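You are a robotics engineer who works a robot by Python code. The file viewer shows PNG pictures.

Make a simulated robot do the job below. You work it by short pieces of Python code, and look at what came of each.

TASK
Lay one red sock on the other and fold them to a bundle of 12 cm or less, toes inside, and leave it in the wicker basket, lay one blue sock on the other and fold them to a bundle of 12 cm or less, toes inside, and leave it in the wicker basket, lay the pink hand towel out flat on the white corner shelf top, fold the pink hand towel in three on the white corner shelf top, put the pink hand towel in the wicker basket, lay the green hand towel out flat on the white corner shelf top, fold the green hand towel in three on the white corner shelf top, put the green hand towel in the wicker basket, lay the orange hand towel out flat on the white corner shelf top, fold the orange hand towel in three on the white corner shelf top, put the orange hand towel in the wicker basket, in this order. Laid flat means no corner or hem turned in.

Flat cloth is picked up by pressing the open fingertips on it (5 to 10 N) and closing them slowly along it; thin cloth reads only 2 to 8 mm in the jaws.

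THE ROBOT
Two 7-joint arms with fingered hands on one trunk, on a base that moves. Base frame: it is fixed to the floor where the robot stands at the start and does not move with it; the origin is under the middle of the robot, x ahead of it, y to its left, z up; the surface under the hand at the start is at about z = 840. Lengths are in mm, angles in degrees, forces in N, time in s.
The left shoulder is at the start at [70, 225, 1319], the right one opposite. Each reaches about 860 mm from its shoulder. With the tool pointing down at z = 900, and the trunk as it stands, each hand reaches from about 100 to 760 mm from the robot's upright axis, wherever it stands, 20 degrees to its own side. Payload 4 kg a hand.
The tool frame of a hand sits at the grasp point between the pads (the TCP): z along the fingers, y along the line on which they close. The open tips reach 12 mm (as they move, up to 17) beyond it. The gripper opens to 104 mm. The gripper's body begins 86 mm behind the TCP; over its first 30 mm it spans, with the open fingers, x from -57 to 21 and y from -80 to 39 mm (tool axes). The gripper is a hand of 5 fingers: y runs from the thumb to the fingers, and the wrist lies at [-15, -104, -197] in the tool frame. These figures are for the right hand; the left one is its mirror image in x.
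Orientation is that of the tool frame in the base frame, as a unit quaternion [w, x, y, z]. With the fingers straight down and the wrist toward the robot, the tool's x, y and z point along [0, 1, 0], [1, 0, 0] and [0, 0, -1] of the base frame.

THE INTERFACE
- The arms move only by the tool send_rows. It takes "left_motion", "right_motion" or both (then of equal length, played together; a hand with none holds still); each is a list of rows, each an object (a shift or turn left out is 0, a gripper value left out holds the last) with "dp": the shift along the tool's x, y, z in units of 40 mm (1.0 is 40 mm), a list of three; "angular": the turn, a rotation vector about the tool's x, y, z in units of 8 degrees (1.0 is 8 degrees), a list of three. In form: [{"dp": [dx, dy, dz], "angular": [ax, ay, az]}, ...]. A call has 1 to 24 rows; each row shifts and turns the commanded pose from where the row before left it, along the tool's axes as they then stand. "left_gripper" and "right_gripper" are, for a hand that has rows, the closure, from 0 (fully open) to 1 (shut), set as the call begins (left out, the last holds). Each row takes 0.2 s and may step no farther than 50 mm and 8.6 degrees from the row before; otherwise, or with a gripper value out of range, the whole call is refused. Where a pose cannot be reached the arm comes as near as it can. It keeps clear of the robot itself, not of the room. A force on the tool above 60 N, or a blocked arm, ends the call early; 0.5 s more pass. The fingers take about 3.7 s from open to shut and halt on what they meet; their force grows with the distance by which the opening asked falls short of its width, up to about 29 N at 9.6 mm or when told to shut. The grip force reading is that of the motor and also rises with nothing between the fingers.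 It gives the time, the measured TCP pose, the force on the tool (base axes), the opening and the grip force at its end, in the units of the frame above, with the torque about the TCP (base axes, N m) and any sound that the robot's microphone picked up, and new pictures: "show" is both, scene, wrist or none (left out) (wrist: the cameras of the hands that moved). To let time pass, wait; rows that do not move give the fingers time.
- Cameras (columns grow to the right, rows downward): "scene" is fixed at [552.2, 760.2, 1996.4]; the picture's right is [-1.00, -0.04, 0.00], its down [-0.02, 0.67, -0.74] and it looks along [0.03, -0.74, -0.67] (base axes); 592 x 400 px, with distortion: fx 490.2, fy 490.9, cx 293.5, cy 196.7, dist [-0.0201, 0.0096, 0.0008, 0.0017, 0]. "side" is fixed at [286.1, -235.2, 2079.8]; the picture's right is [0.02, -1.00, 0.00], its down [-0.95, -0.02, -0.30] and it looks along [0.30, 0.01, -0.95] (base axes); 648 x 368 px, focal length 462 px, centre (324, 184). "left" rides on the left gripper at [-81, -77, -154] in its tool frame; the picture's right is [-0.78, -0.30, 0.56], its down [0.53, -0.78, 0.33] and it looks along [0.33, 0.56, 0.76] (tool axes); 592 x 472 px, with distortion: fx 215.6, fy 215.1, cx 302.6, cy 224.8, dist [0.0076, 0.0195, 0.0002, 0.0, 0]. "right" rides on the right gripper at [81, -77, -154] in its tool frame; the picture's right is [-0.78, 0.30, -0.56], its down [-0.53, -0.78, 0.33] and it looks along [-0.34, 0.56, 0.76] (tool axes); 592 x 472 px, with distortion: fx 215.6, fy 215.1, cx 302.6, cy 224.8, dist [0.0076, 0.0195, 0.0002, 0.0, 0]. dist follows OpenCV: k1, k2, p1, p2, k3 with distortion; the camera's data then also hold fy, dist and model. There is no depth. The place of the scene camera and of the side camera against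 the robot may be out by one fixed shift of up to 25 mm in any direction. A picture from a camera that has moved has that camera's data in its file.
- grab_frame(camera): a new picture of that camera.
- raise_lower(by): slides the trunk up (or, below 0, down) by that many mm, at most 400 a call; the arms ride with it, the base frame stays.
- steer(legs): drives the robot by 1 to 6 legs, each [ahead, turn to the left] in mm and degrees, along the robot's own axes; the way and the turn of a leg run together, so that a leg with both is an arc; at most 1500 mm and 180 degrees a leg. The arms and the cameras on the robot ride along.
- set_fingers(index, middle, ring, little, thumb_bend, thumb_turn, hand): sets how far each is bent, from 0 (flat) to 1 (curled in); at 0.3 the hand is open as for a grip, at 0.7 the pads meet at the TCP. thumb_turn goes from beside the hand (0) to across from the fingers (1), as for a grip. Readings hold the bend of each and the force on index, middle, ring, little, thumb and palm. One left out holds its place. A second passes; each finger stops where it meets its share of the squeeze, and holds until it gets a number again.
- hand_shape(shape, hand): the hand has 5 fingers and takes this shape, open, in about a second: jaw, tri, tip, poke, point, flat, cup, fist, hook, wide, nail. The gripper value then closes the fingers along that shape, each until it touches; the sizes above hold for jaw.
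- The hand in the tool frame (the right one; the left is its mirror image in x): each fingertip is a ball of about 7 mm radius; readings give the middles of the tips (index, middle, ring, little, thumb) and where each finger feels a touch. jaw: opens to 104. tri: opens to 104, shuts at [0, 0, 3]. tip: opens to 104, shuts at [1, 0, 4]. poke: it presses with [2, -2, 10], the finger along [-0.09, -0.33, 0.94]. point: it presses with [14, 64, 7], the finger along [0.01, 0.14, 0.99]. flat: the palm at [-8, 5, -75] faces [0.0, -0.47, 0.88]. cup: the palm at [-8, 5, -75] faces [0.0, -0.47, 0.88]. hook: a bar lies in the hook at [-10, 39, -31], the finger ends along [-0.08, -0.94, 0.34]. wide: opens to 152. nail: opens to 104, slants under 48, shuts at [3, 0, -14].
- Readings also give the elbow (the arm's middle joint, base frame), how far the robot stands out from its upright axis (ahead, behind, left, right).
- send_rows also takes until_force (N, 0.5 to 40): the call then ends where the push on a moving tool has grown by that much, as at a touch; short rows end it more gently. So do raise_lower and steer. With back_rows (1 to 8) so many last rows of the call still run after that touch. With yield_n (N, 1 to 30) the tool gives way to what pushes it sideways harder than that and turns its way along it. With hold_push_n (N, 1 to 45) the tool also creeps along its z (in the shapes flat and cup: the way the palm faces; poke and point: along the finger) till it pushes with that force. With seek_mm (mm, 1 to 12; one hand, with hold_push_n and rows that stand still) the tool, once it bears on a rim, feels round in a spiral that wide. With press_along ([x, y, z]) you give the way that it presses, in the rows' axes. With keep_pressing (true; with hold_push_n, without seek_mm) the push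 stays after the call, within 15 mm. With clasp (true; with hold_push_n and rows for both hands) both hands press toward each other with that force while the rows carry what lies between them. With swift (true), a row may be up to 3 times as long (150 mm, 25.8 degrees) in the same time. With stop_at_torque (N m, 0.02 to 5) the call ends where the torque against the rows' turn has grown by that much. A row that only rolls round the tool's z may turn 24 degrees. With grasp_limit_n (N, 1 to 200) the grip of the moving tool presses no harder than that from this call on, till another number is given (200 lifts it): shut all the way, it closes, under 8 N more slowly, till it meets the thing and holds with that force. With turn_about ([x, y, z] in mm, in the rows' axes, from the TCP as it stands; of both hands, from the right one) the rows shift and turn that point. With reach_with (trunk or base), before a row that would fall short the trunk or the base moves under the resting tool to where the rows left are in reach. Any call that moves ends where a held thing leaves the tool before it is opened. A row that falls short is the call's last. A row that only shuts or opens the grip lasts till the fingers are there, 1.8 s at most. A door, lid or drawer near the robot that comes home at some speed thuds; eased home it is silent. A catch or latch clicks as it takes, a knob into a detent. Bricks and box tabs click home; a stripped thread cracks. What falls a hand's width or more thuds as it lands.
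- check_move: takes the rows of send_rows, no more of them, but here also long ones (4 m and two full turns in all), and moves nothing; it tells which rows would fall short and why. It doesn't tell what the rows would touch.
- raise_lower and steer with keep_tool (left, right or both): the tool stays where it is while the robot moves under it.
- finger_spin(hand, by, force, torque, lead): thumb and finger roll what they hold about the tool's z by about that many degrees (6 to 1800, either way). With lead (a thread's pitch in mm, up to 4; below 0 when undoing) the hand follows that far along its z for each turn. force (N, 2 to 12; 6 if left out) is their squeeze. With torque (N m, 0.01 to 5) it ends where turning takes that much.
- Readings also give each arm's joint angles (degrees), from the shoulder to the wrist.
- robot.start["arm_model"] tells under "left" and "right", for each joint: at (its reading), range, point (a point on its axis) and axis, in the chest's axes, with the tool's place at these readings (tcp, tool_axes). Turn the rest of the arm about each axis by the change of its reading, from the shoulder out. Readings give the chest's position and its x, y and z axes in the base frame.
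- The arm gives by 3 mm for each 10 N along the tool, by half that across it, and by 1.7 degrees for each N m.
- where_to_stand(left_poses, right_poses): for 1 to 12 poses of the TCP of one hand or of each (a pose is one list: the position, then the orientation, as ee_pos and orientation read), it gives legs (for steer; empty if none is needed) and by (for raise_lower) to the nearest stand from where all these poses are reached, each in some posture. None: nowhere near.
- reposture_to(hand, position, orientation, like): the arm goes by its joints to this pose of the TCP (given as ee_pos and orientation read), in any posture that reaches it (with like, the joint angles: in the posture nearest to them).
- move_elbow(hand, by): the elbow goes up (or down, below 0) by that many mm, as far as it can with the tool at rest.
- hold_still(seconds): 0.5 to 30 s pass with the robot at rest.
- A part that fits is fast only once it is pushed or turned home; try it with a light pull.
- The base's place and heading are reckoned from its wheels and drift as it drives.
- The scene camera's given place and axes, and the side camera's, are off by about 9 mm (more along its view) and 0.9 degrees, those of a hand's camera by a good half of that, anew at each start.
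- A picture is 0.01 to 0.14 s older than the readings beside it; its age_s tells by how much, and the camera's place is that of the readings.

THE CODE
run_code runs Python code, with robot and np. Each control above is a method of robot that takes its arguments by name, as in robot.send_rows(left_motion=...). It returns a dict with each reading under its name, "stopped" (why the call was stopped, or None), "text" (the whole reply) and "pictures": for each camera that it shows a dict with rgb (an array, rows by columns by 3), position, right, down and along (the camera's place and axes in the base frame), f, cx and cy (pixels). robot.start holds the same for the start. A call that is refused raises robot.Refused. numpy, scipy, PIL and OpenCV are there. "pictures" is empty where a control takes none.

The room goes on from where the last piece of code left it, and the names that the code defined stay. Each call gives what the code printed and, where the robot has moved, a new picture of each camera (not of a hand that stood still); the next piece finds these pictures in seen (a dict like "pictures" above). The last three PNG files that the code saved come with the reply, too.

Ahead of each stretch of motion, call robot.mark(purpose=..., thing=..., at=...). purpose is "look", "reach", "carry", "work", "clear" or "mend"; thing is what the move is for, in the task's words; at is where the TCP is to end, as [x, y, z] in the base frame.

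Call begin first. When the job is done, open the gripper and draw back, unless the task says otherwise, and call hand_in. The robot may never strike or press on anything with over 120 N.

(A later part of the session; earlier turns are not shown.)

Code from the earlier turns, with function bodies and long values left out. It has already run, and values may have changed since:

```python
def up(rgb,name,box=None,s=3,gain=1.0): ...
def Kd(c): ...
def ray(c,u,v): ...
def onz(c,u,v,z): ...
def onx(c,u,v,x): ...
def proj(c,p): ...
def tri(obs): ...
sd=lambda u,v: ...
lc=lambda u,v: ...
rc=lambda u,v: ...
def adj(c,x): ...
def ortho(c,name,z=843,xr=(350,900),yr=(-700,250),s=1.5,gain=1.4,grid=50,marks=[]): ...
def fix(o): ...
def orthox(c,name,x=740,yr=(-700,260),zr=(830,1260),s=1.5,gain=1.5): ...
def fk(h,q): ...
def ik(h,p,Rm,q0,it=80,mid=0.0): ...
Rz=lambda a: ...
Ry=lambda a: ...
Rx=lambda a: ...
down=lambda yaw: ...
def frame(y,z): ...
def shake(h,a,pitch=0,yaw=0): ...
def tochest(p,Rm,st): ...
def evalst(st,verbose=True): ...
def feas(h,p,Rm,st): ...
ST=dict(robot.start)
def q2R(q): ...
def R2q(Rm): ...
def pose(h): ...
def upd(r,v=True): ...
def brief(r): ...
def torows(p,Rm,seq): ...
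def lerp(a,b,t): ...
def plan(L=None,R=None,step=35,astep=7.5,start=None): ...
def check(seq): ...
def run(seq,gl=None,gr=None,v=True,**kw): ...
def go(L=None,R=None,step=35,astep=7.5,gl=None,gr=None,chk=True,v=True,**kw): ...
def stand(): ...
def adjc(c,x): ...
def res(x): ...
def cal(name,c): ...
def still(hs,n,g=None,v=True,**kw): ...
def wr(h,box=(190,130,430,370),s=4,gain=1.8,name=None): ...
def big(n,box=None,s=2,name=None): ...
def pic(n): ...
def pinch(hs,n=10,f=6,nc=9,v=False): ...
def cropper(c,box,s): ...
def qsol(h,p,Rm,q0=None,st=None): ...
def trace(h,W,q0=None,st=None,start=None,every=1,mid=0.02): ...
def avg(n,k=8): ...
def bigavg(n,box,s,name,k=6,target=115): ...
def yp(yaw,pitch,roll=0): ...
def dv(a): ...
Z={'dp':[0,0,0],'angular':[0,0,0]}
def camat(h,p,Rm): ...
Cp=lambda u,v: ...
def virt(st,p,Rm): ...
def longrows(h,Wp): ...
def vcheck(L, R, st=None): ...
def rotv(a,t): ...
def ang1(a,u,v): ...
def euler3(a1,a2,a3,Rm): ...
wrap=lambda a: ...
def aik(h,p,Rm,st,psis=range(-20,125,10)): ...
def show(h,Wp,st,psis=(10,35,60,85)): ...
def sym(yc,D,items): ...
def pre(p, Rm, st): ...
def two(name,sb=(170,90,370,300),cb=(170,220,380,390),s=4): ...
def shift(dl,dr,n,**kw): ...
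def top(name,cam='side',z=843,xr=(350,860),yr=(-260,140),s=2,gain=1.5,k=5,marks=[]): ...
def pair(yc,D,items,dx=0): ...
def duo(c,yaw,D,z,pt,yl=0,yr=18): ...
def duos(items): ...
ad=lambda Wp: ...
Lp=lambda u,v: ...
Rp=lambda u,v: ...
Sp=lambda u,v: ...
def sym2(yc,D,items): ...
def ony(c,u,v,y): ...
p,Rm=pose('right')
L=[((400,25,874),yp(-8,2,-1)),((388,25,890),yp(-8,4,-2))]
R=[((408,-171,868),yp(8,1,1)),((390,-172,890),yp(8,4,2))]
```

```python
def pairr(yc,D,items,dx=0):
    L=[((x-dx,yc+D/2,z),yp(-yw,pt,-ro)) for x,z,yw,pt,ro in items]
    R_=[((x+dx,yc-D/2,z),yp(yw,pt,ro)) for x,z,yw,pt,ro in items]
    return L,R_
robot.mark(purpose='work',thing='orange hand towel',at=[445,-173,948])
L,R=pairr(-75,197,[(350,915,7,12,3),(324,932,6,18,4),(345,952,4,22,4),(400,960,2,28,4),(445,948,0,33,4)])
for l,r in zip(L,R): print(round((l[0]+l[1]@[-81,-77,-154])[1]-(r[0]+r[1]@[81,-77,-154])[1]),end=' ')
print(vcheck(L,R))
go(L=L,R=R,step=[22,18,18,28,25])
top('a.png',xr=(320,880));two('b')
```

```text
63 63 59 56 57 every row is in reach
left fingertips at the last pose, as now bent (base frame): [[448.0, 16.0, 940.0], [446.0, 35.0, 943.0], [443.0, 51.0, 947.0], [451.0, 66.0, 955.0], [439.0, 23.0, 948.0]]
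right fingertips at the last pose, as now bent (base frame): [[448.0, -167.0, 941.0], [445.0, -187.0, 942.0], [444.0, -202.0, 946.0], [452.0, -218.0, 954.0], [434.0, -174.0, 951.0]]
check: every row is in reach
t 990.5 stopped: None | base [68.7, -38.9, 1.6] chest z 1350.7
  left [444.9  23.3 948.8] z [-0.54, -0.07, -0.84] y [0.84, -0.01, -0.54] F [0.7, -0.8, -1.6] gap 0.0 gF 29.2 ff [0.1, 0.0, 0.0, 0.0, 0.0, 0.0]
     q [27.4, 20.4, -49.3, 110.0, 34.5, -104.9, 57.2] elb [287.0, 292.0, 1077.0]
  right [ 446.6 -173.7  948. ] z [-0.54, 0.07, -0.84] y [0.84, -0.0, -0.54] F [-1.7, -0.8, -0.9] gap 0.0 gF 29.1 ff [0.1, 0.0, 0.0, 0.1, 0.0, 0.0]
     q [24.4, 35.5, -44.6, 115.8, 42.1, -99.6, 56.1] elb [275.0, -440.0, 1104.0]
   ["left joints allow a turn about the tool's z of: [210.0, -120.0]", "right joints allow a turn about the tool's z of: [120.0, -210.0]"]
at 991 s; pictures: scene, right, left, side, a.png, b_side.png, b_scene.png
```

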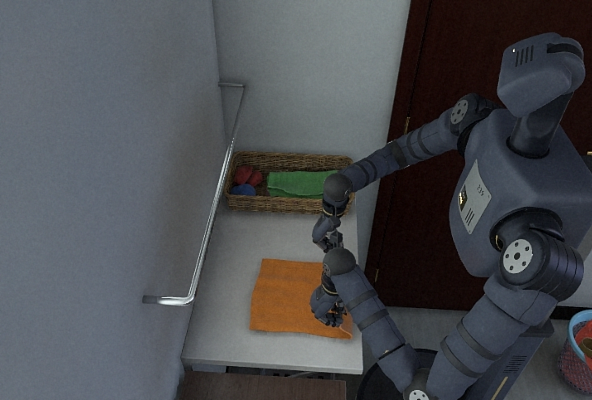

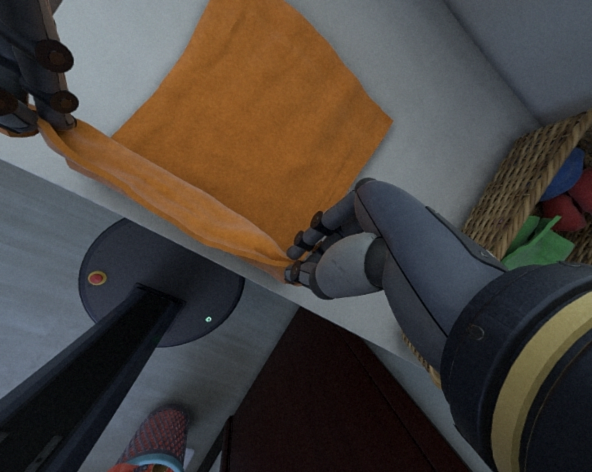

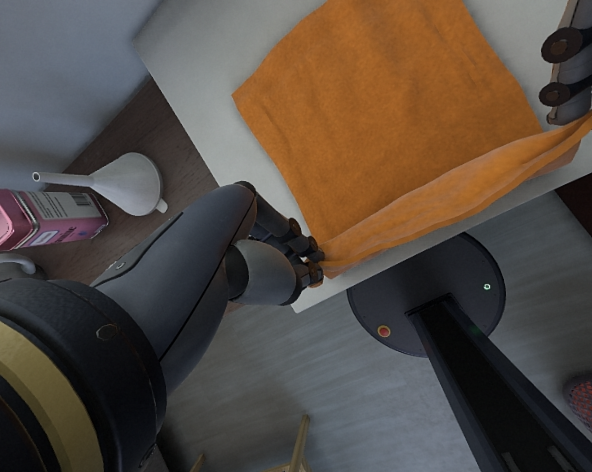

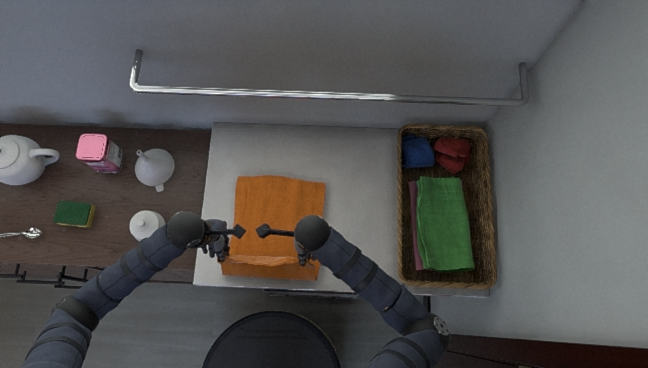

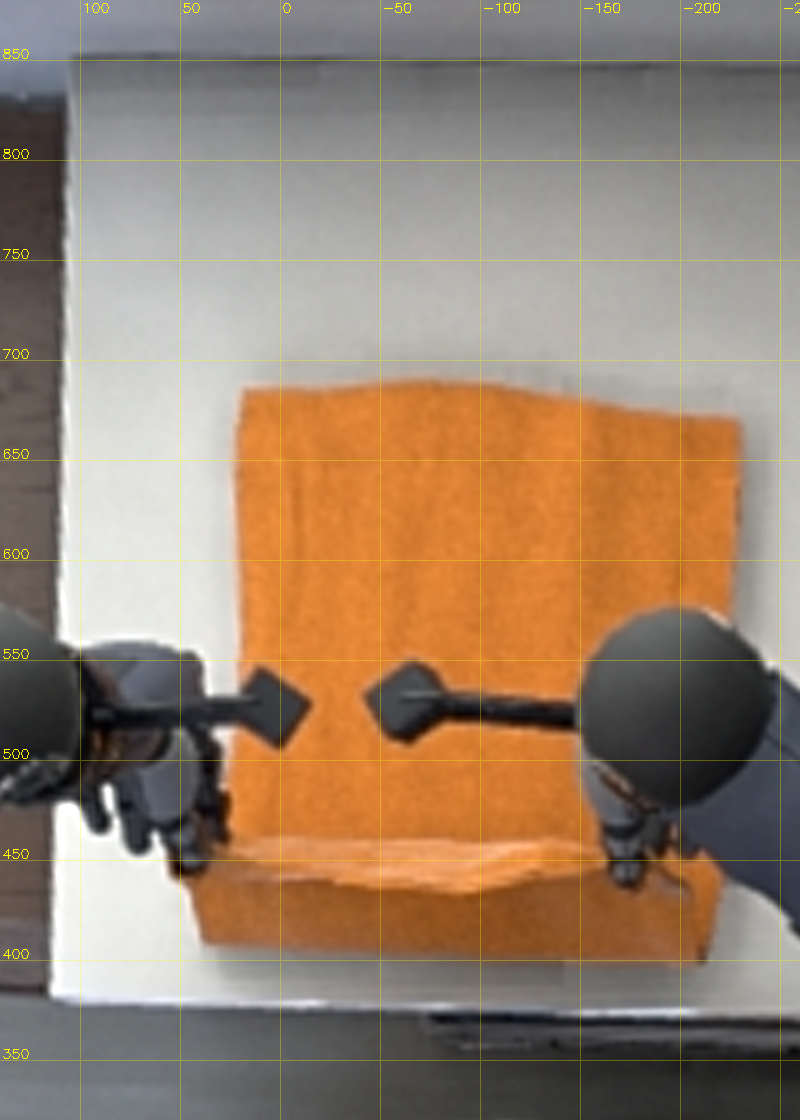

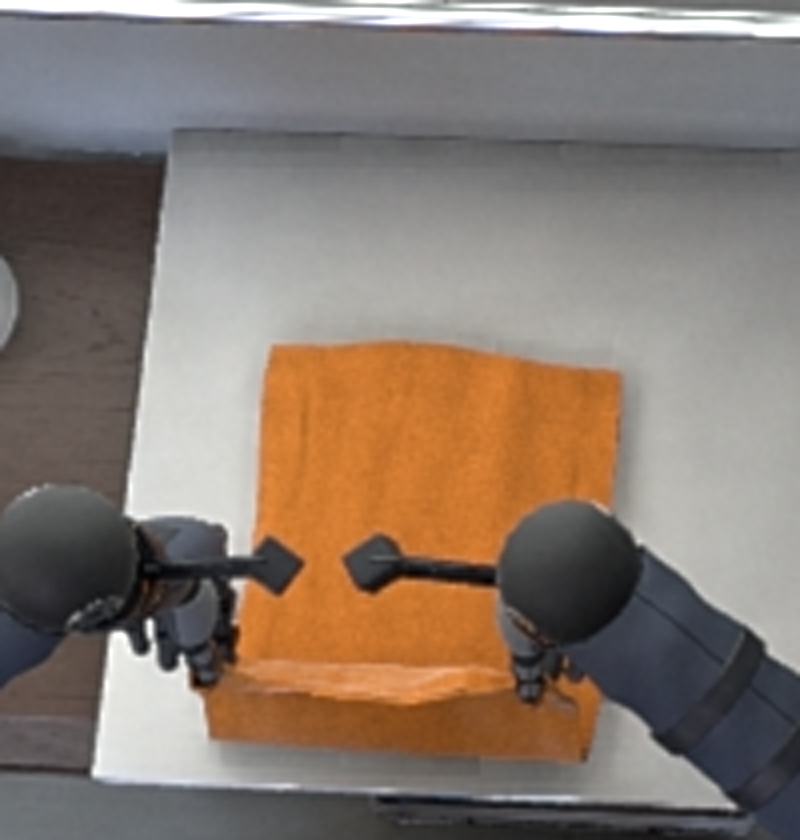

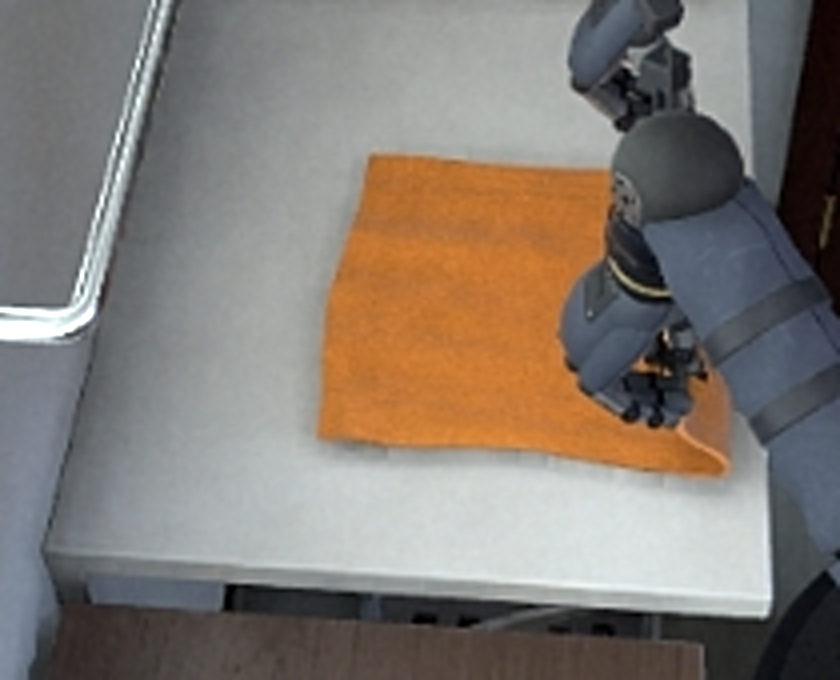

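```python
robot.mark(purpose='work',thing='orange hand towel',at=[489,-191,873])
L=[];R=[]
for yc,dx,it in [(-83,-2,(471,918,-3,36,4)),(-90,-4,(488,889,-4,38,3)),(-93,-5,(494,873,-4,38,3))]:
    l,r=pairr(yc,197,[it],dx);L+=l;R+=r
for l,r in zip(L,R): print(round((l[0]+l[1]@[-81,-77,-154])[1]-(r[0]+r[1]@[81,-77,-154])[1]),end=' ')
print(vcheck(L,R))
go(L=L,R=R,step=[24,19,9])
top('a.png',xr=(350,720));bigavg('right',(0,60,400,360),2,'r.png');bigavg('left',(250,60,592,360),2,'l.png')
```

```text
60 57 57 every row is in reach
left fingertips at the last pose, as now bent (base frame): [[502.0, 0.0, 864.0], [499.0, 18.0, 868.0], [495.0, 33.0, 872.0], [502.0, 49.0, 879.0], [493.0, 7.0, 873.0]]
right fingertips at the last pose, as now bent (base frame): [[490.0, -185.0, 867.0], [486.0, -204.0, 869.0], [485.0, -219.0, 872.0], [492.0, -236.0, 879.0], [476.0, -191.0, 877.0]]
check: every row is in reach
t 992.8 stopped: None | base [68.7, -38.9, 1.6] chest z 1350.7
  left [498.6   6.4 872.3] z [-0.61, -0.09, -0.78] y [0.78, 0.07, -0.62] F [-0.9, 0.0, -0.3] gap 0.0 gF 29.5 ff [0.1, 0.0, 0.0, 0.0, 0.0, 0.0]
     q [31.1, 12.3, -50.3, 83.7, 33.3, -94.9, 51.8] elb [311.1, 246.0, 1078.0]
  right [ 488.1 -191.4  872.7] z [-0.61, 0.1, -0.79] y [0.79, -0.05, -0.61] F [-0.8, -2.5, -2.0] gap 0.0 gF 29.0 ff [0.0, 0.1, 0.0, 0.1, 0.0, 0.0]
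     q [25.7, 31.3, -45.5, 95.0, 42.1, -90.8, 47.9] elb [286.0, -419.0, 1096.0]
   ["left joints allow a turn about the tool's z of: [110.0, -90.0]", "right joints allow a turn about the tool's z of: [120.0, -130.0]"]
at 993 s; pictures: scene, right, left, side, a.png, r.png, l.png
```

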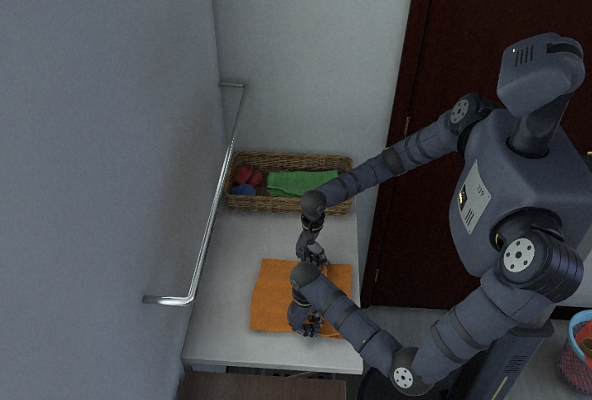

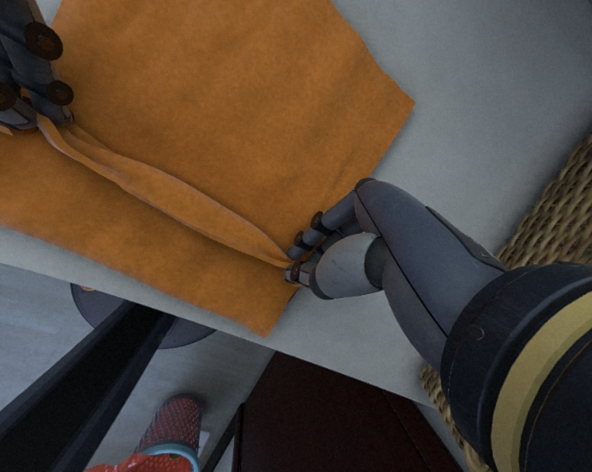

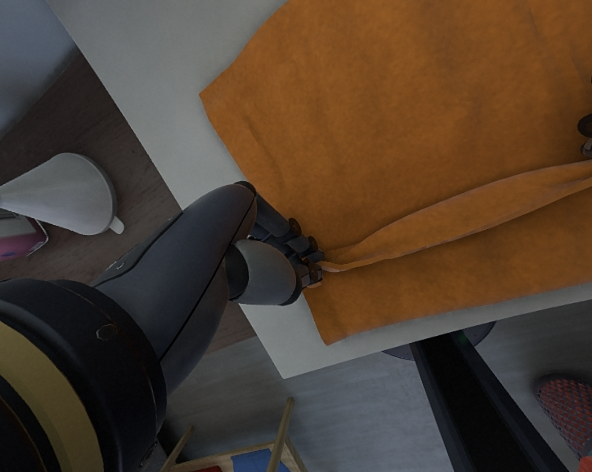

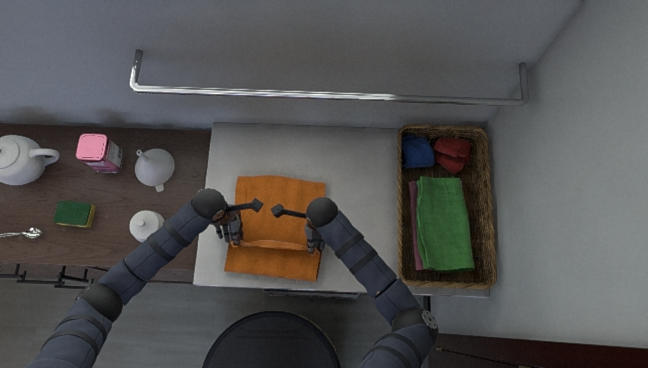

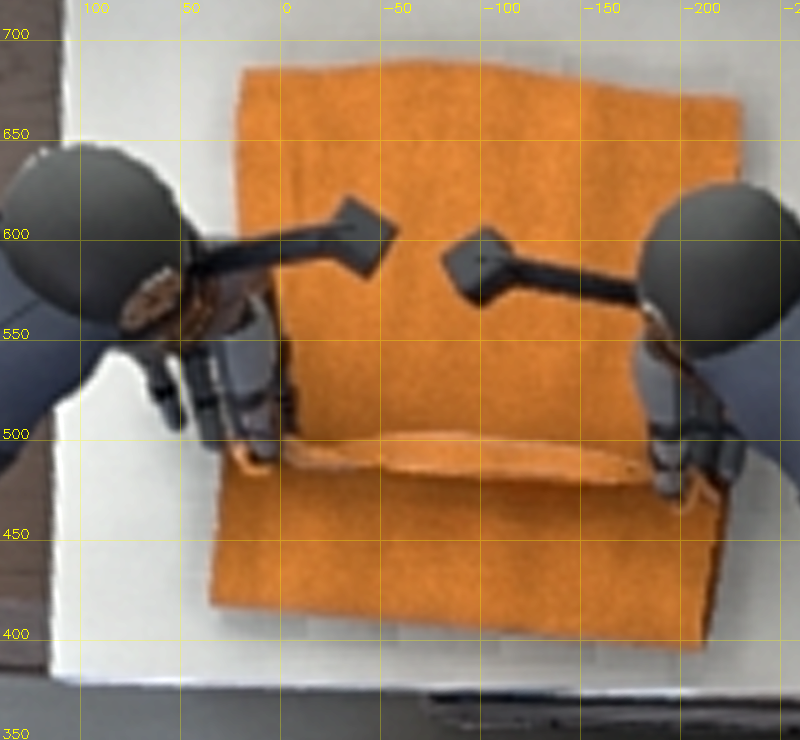

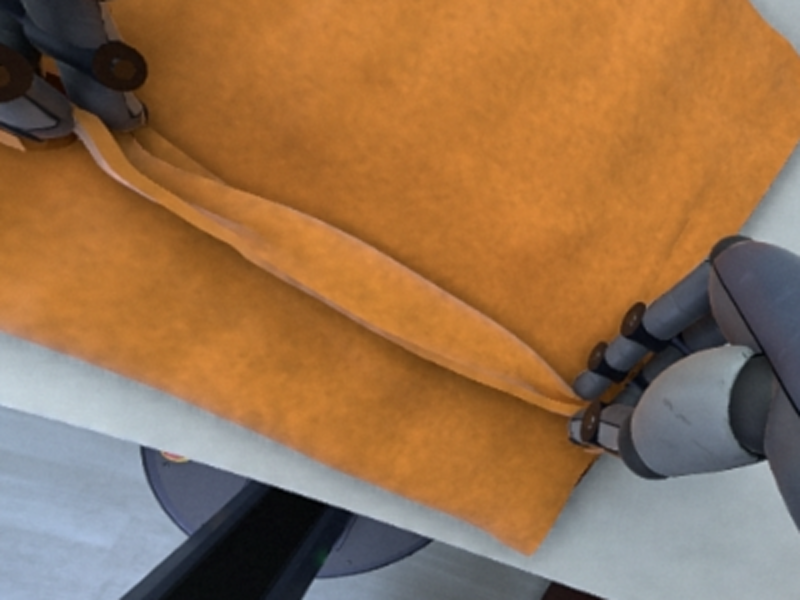

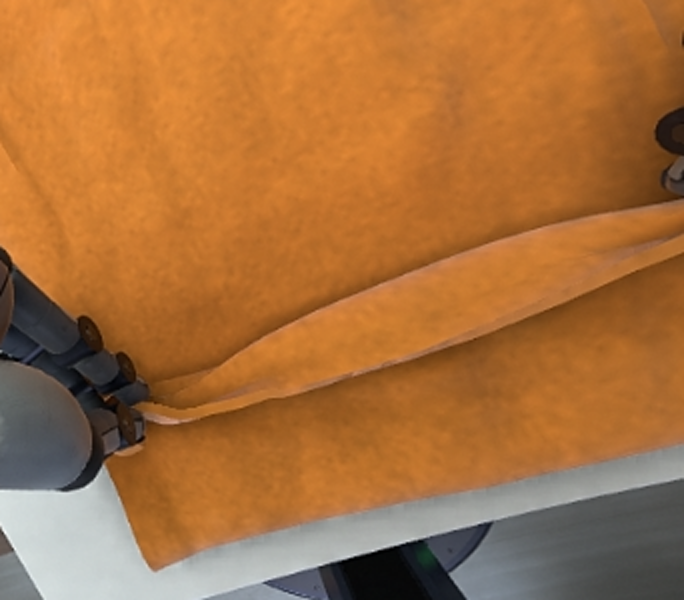

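```python
robot.mark(purpose='clear',thing='orange hand towel',at=[575,-196,912])
still(['left','right'],4,.78,v=False)
L1,R1=pairr(-95,199,[(528,873,-4,32,3)],-6);L2,R2=pairr(-98,205,[(578,912,0,22,2)],-6)
go(L=L1+L2,R=R1+R2,step=[14,24],gl=.70,gr=.70)
top('a.png',xr=(350,720),yr=(-280,120));bigavg('right',(0,0,400,472),2,'r.png');bigavg('left',(250,0,592,472),2,'l.png')
```

```text
check: every row is in reach
t 996.7 stopped: None | base [68.7, -38.9, 1.6] chest z 1350.3
  left [584.3   4.5 912.8] z [-0.37, -0.04, -0.93] y [0.93, -0.01, -0.37] F [0.7, 2.6, -0.8] gap 32.1 gF 0.0 ff [0.0, 0.1, 0.1, 0.0, 0.0, 0.0]
     q [38.4, 12.3, -52.5, 83.3, 27.1, -87.1, 47.7] elb [343.0, 247.0, 1102.0]
  right [ 571.2 -200.7  912.7] z [-0.37, 0.03, -0.93] y [0.93, 0.0, -0.37] F [-1.0, -0.5, -3.1] gap 30.8 gF 0.0 ff [0.1, 0.0, 0.0, 0.0, 0.0, 0.0]
     q [31.5, 31.8, -45.3, 95.5, 34.9, -84.5, 43.2] elb [310.0, -421.0, 1112.0]
   ["left joints allow a turn about the tool's z of: [110.0, -90.0]", "right joints allow a turn about the tool's z of: [130.0, -130.0]"]
at 997 s; pictures: scene, right, left, side, a.png, r.png, l.png
```

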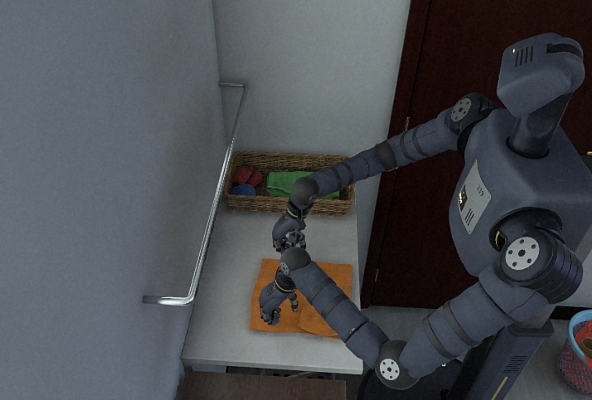

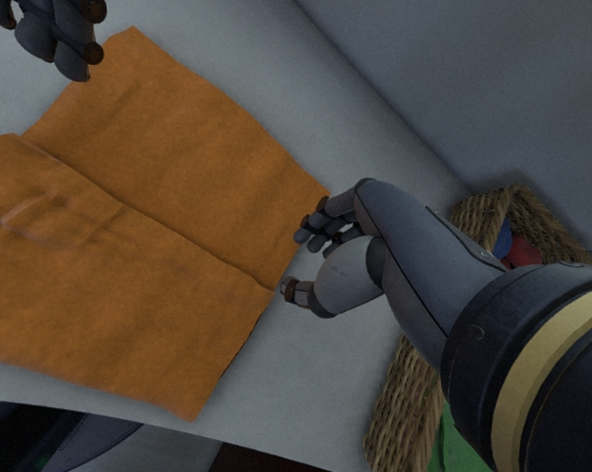

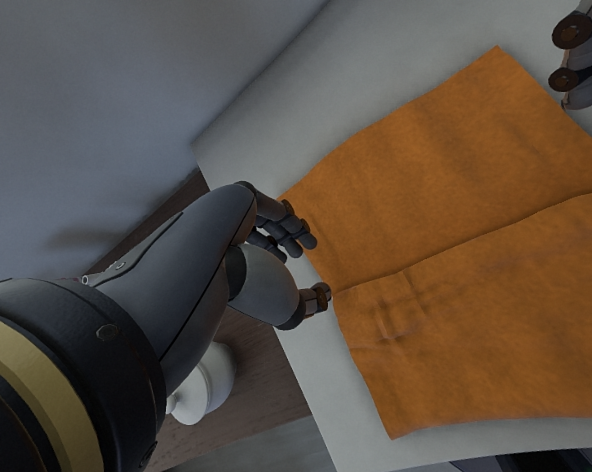

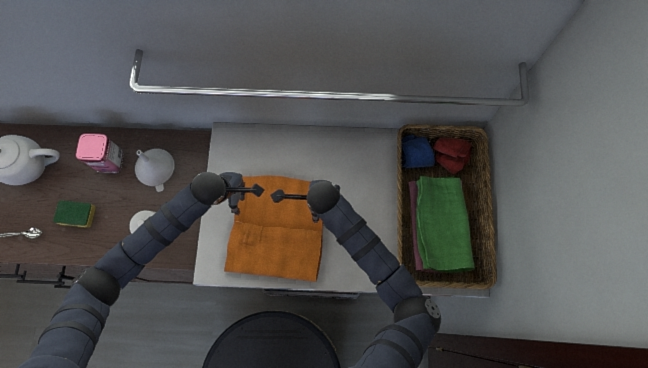

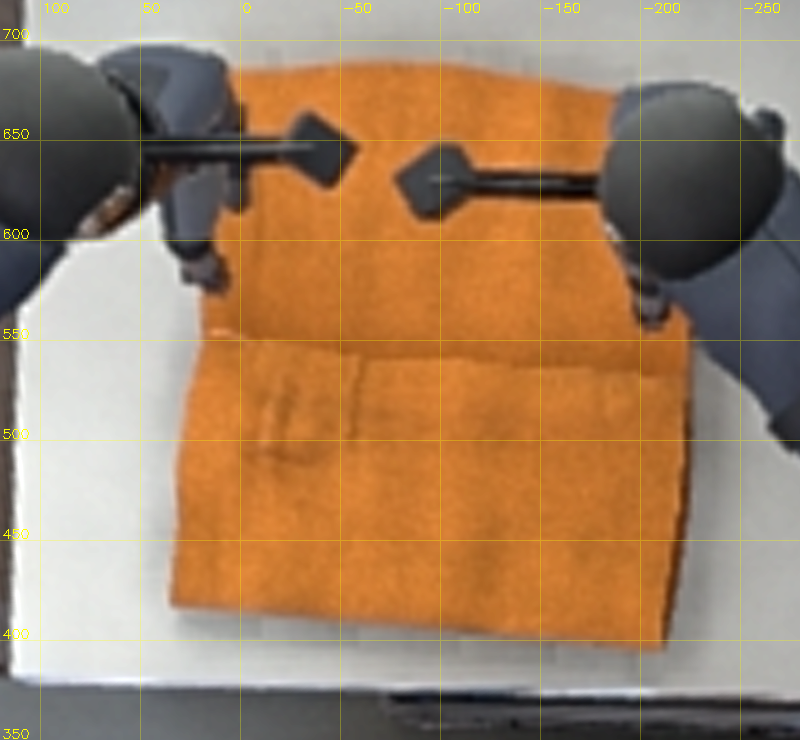

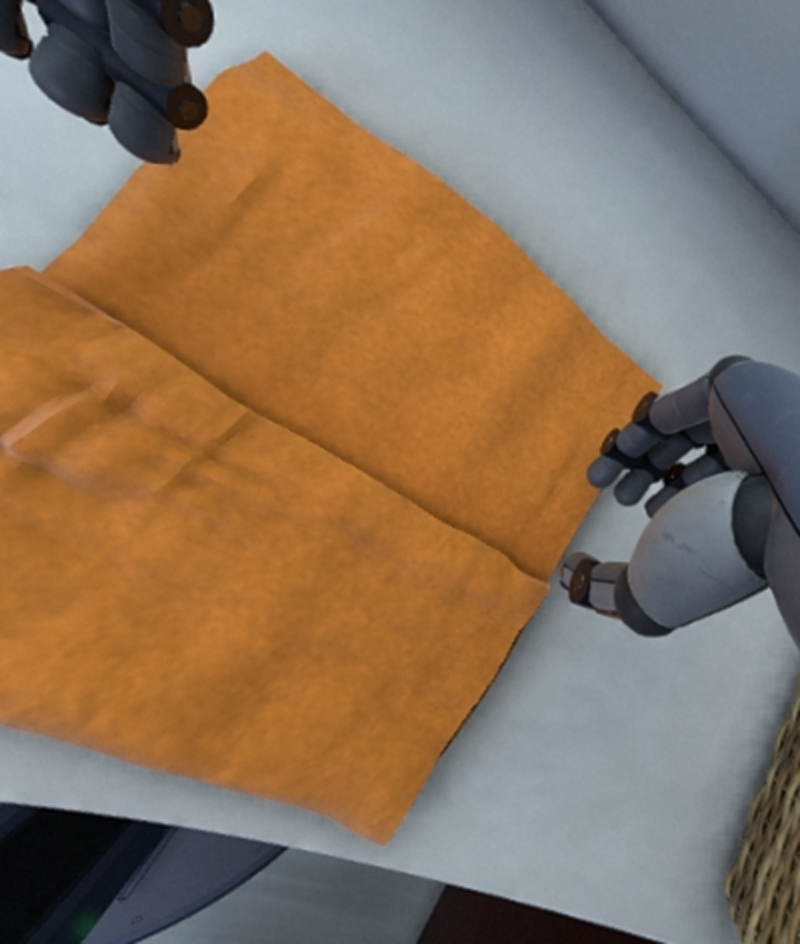

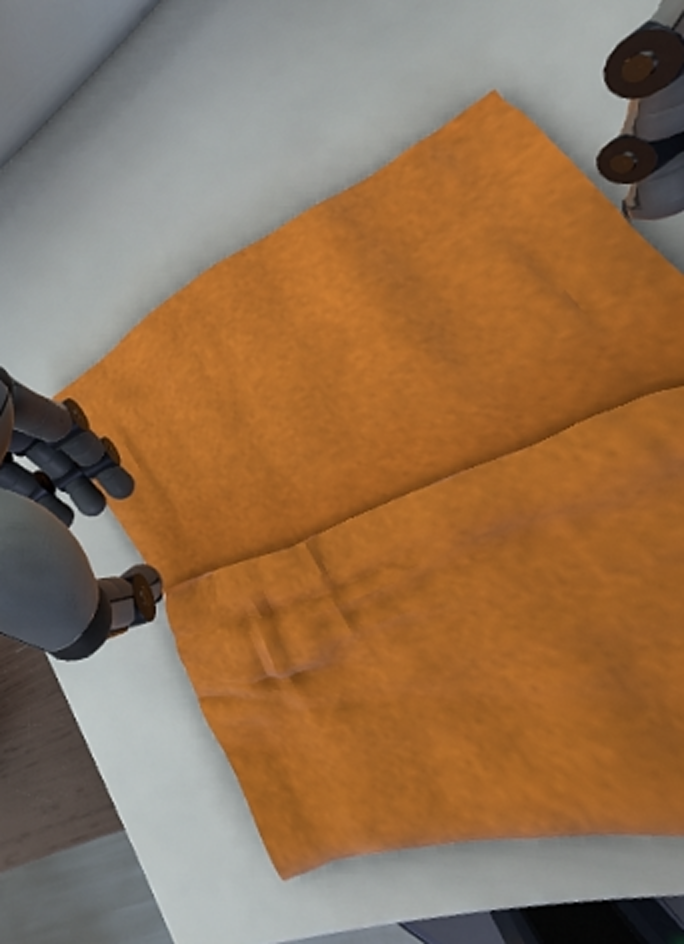

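```python
cl=pic('left');cr=pic('right')
print('FL',onz(cl,277,198,843),onz(cr,133,25.5,843))
print('FR',onz(cl,498,45.5,843),onz(cr,331,193,843))
top('l.png',cam='left',xr=(380,740),yr=(-270,70),z=844,gain=1.6);top('r.png',cam='right',xr=(380,740),yr=(-270,70),z=844,gain=1.6)
```

```text
FL [682.4  25.9 843. ] [683.1  24.5 843. ]
FR [ 670.8 -223.4  843. ] [ 671.4 -225.6  843. ]
at 997 s; pictures: l.png, r.png
```

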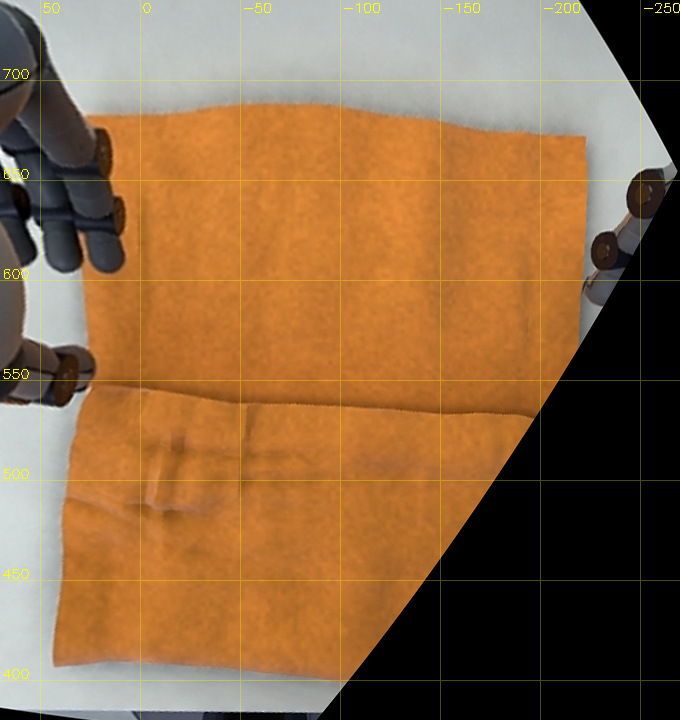

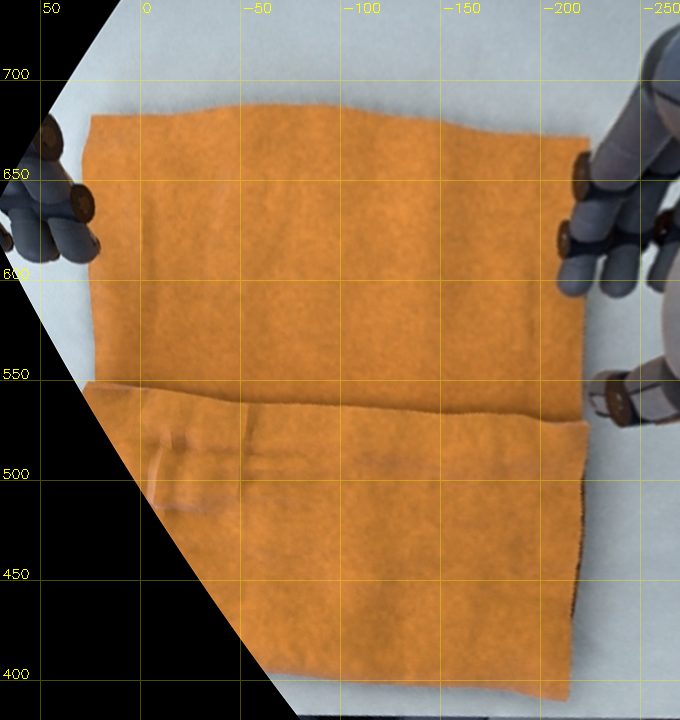

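```python
robot.mark(purpose='reach',thing='orange hand towel',at=[661,-202,852])
L,R=pair(-99.5,205,[(643,895,6,6),(666,872,8,0),(666,859,8,0)],dx=-5)
print(vcheck(L,R))
go(L=L,R=R,step=[30,18,13],gl=.66,gr=.66,v=False)
pinch(['left','right'],n=5,f=7,nc=9,v=True)
robot.mark(purpose='work',thing='orange hand towel',at=[640,-200,900])
L,R=pair(-99,201,[(659,870,8,0),(643,900,8,-10)],dx=-5)
go(L=L,R=R,step=[10,18])
wr('left');wr('right');bigavg('scene',(225,230,365,350),6,'s.png')
```

```text
every row is in reach
left fingertips at the last pose, as now bent (base frame): [[692.0, -6.0, 854.0], [695.0, 11.0, 854.0], [697.0, 28.0, 858.0], [701.0, 42.0, 870.0], [648.0, 6.0, 855.0]]
right fingertips at the last pose, as now bent (base frame): [[684.0, -193.0, 855.0], [686.0, -210.0, 855.0], [688.0, -227.0, 859.0], [692.0, -240.0, 871.0], [638.0, -206.0, 856.0]]
check: every row is in reach
pressed [([671.1, 2.4, 854.2], [-0.3, 0.7, 7.5]), ([660.7, -202.6, 853.6], [-2.1, -2.7, 4.6])]
t 1004.0 stopped: None | base [68.7, -38.9, 1.6] chest z 1351.2
  left [669.7   1.6 853.5] z [-0.0, -0.0, -1.0] y [0.99, -0.14, -0.0] F [-1.8, 0.3, 6.3] gap 0.0 gF 28.9 ff [0.0, 0.0, 0.1, 0.0, 0.0, 0.0]
     q [37.2, 10.1, -57.1, 67.8, 11.2, -55.3, 44.3] elb [339.0, 233.0, 1097.0]
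  right [ 661.3 -201.1  851.9] z [0.01, -0.01, -1.0] y [0.99, 0.14, 0.01] F [-0.7, -3.1, 6.6] gap 0.0 gF 29.3 ff [0.0, 0.0, 0.1, 0.0, 0.0, 0.0]
     q [29.8, 28.2, -48.9, 79.9, 18.5, -51.7, 37.1] elb [307.0, -401.0, 1099.0]
   ["left joints allow a turn about the tool's z of: [80.0, -60.0]", "right joints allow a turn about the tool's z of: [110.0, -90.0]"]
shut [([-5.9, 2.2, 4.5], [11.4, 0.0, 4.2], [0.8, -13.0, 1.2]), ([6.6, -3.9, 1.8], [-13.2, 0.7, 2.4], [-2.8, 1.0, -1.1])]
check: every row is in reach
t 1006.0 stopped: None | base [68.7, -38.9, 1.6] chest z 1351.2
  left [649.1   3.  894.4] z [0.18, -0.02, -0.98] y [0.97, -0.14, 0.18] F [0.2, 1.0, -1.6] gap 0.0 gF 29.0 ff [0.0, 0.0, 0.0, 0.0, 0.0, 0.0]
     q [30.9, 15.9, -56.6, 85.5, -1.5, -58.1, 51.9] elb [306.0, 266.0, 1081.0]
  right [ 638.3 -200.2  895.6] z [0.16, 0.03, -0.99] y [0.98, 0.13, 0.17] F [-1.5, -3.5, 1.6] gap 0.0 gF 3.4 ff [0.0, 0.1, 0.1, 0.0, 0.0, 0.1]
     q [21.8, 33.6, -45.2, 96.3, 7.8, -51.9, 45.4] elb [266.0, -431.0, 1094.0]
   ["left joints allow a turn about the tool's z of: [140.0, -60.0]", "right joints allow a turn about the tool's z of: [180.0, -200.0]"]
at 1006 s; pictures: scene, right, left, side, left.png, right.png, s.png
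```

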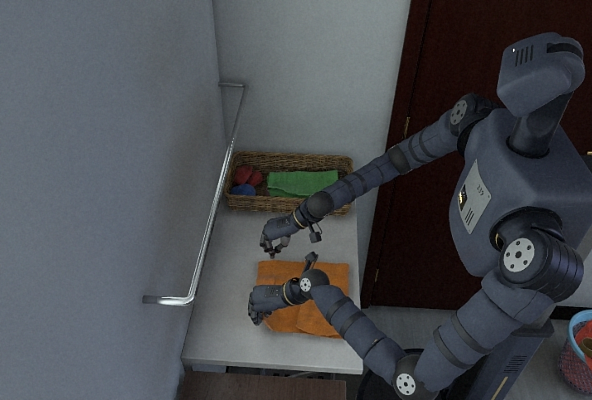

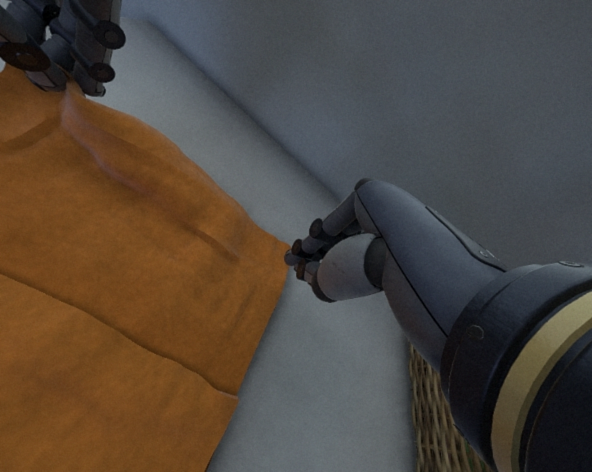

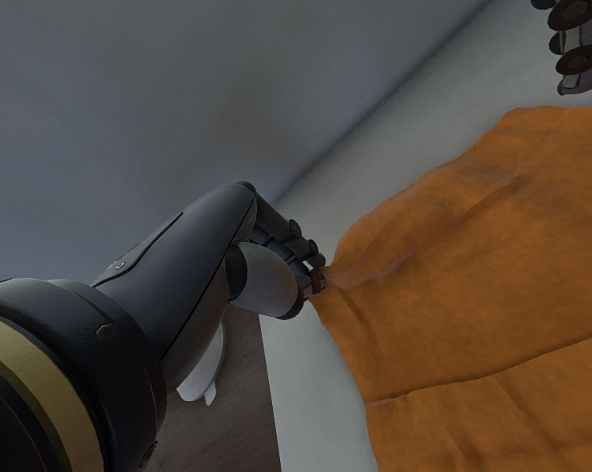

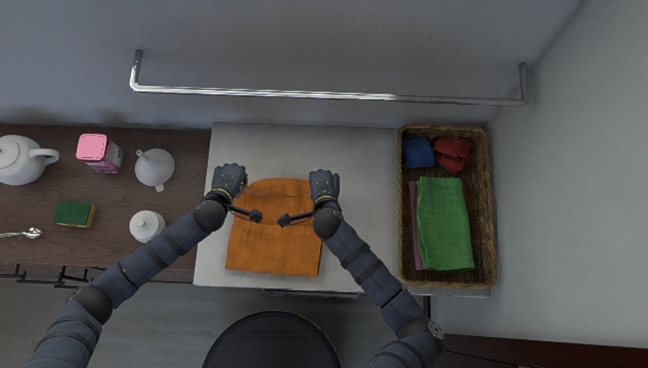

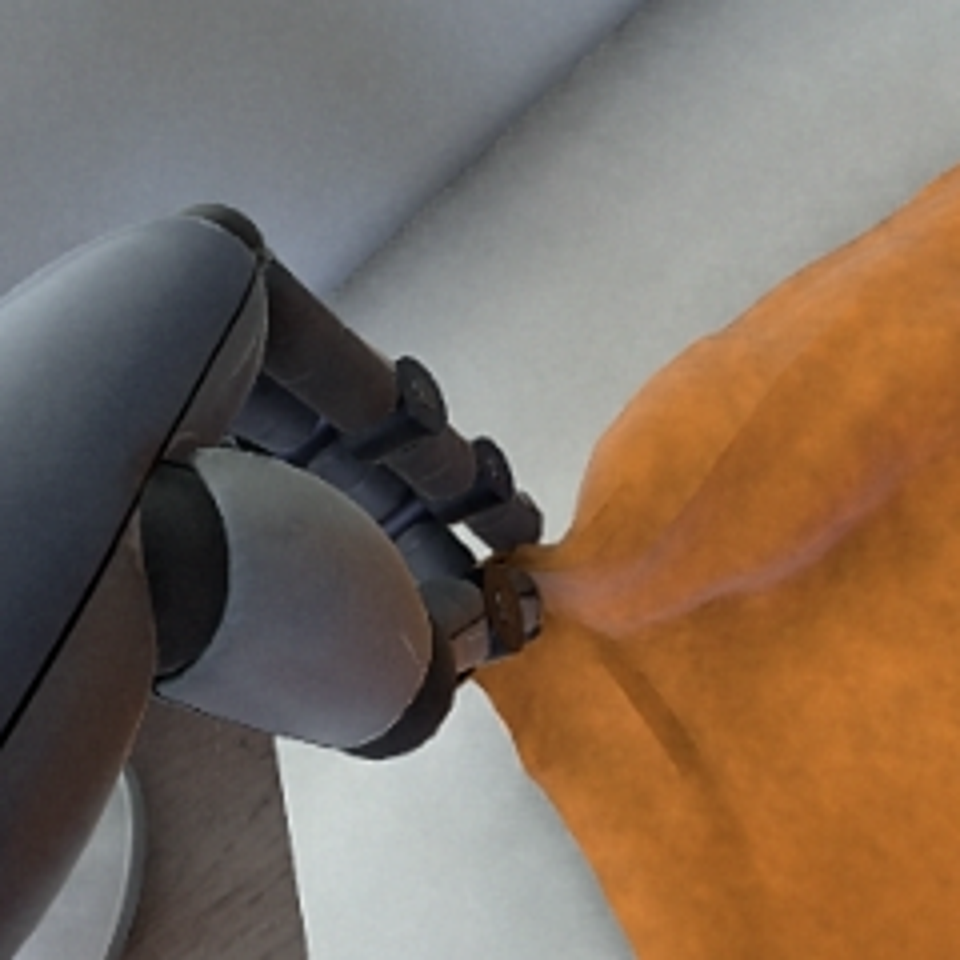

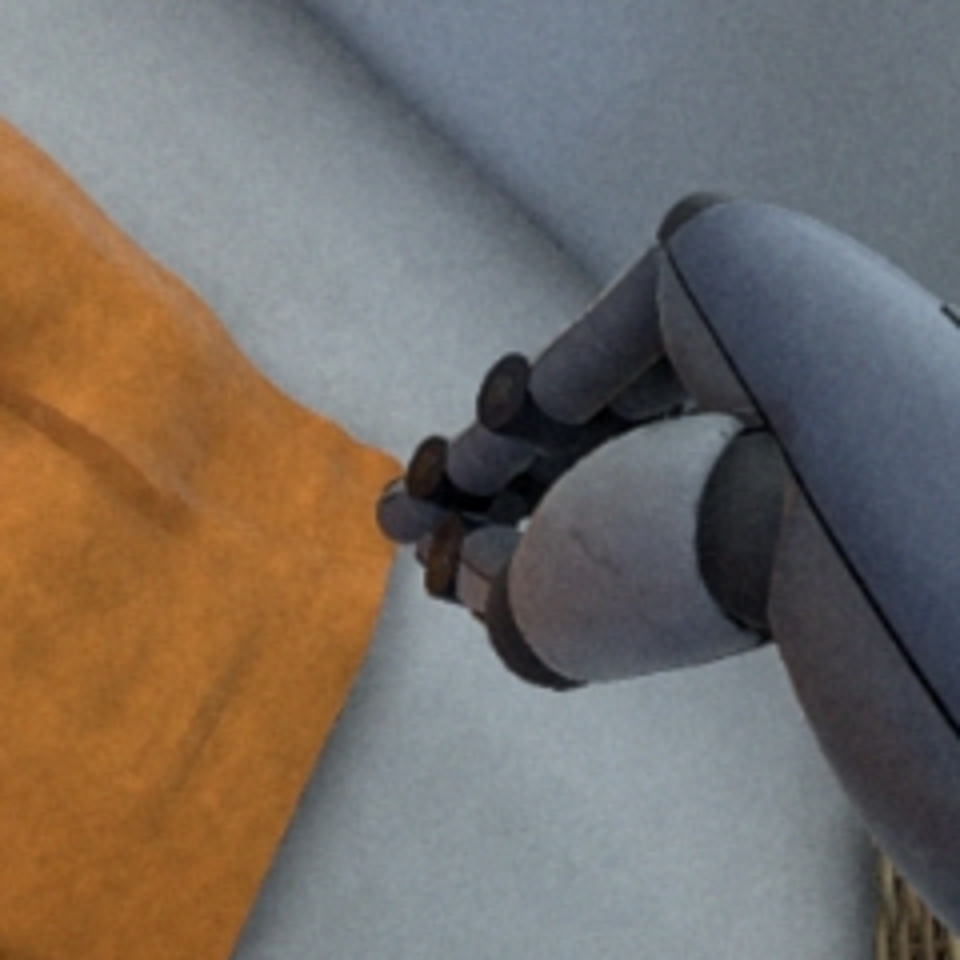

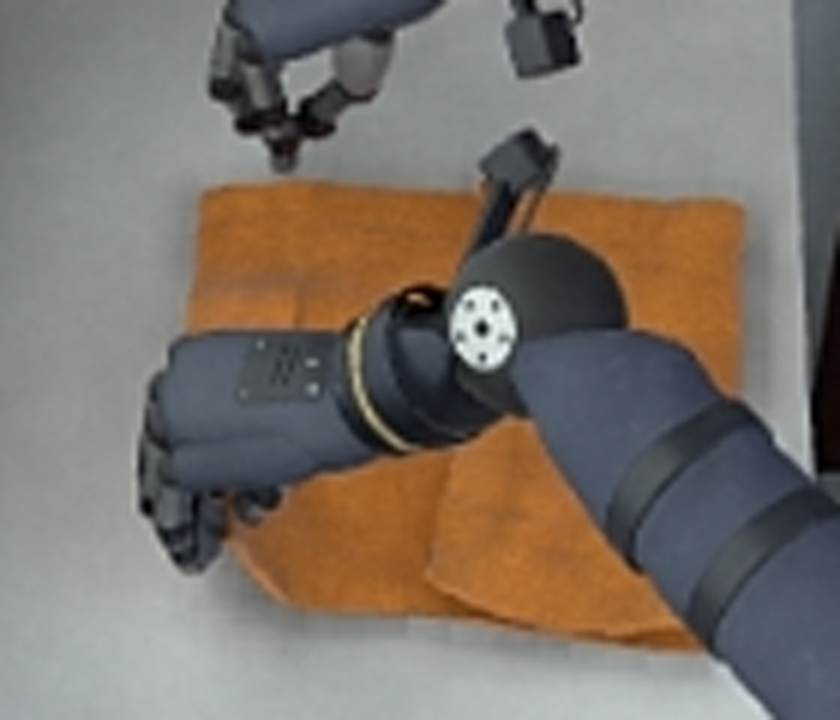

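```python
cl=pic('left');cr=pic('right')
print('FR',onz(cl,518,107,843),onz(cr,290,245,843),tri([(cl,518,107),(cr,290,245)]))
top('l.png',cam='left',xr=(500,740),yr=(-270,70),z=844,gain=1.8);top('r.png',cam='right',xr=(500,740),yr=(-270,70),z=844,gain=1.8);top('a.png',xr=(350,720),yr=(-280,120))
```

```text
FR [ 686.8 -210.7  843. ] [ 688.6 -206.6  843. ] (array([ 679.9, -203.1,  852.6]), [0.4, 0.4])
at 1006 s; pictures: l.png, r.png, a.png
```

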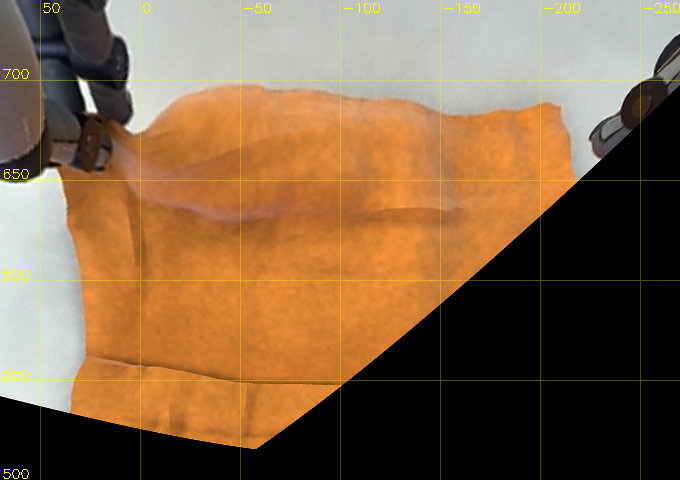

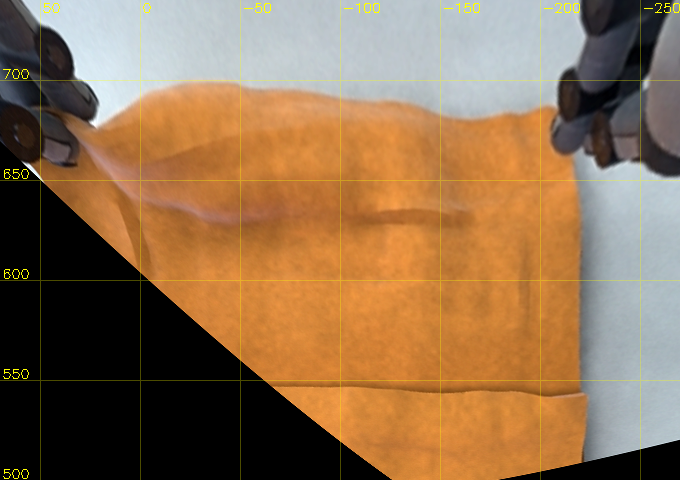

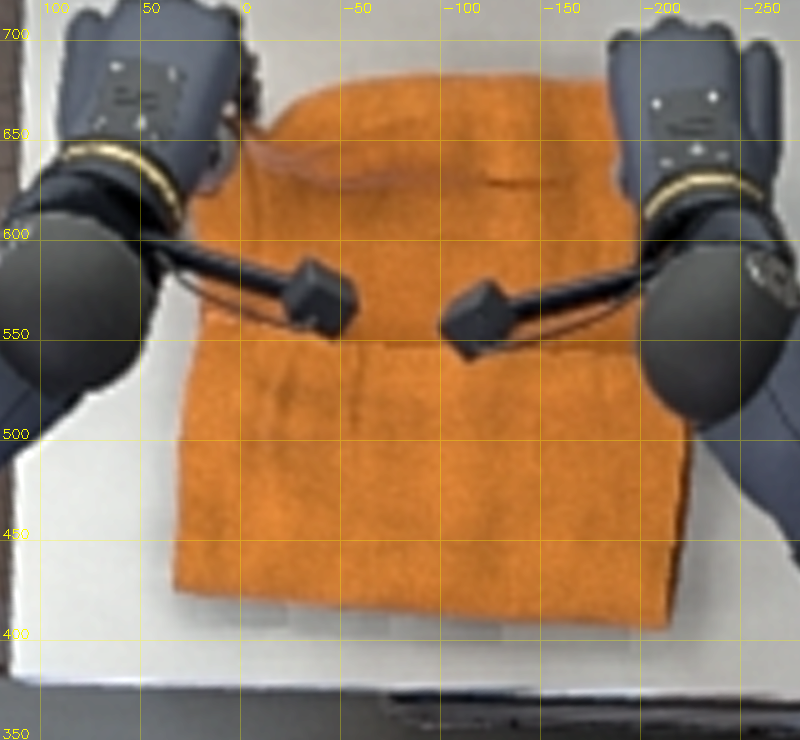

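```python
robot.mark(purpose='mend',thing='orange hand towel',at=[665,-188,852])
L=[((660,1,882),yp(-8,-5)),((669,0,868),yp(-8,-2))]
R=[((655,-192,890),yp(8,-4)),((665,-188,876),yp(8,0))]
go(L=L,R=R,step=[8,6],gr=.64,v=False)
still(['right'],3,.64)
cl=pic('left');cr=pic('right')
top('l.png',cam='left',xr=(500,740),yr=(-270,70),z=845,gain=1.8);top('r.png',cam='right',xr=(500,740),yr=(-270,70),z=845,gain=1.8);wr('right')
```

```text
check: every row is in reach
t 1009.1 stopped: None | base [68.7, -38.9, 1.6] chest z 1351.2
  left [668.8  -0.2 867.9] z [0.03, -0.01, -1.0] y [0.99, -0.14, 0.04] F [1.8, 0.3, 0.5] gap 0.0 gF 29.2 ff [0.0, 0.1, 0.0, 0.0, 0.0, 0.1]
     q [36.0, 11.2, -56.2, 72.5, 8.5, -57.1, 45.6] elb [333.0, 239.0, 1093.0]
  right [ 665.7 -188.8  875.1] z [0.01, 0.0, -1.0] y [0.99, 0.14, 0.01] F [-1.3, -2.0, 0.1] gap 37.7 gF 0.0 ff [0.0, 0.0, 0.0, 0.1, 0.1, 0.0]
     q [30.8, 27.7, -48.0, 83.0, 19.0, -55.9, 37.1] elb [312.0, -399.0, 1101.0]
   ["right joints allow a turn about the tool's z of: [120.0, -100.0]"]
at 1009 s; pictures: scene, right, left, side, l.png, r.png, right.png
```

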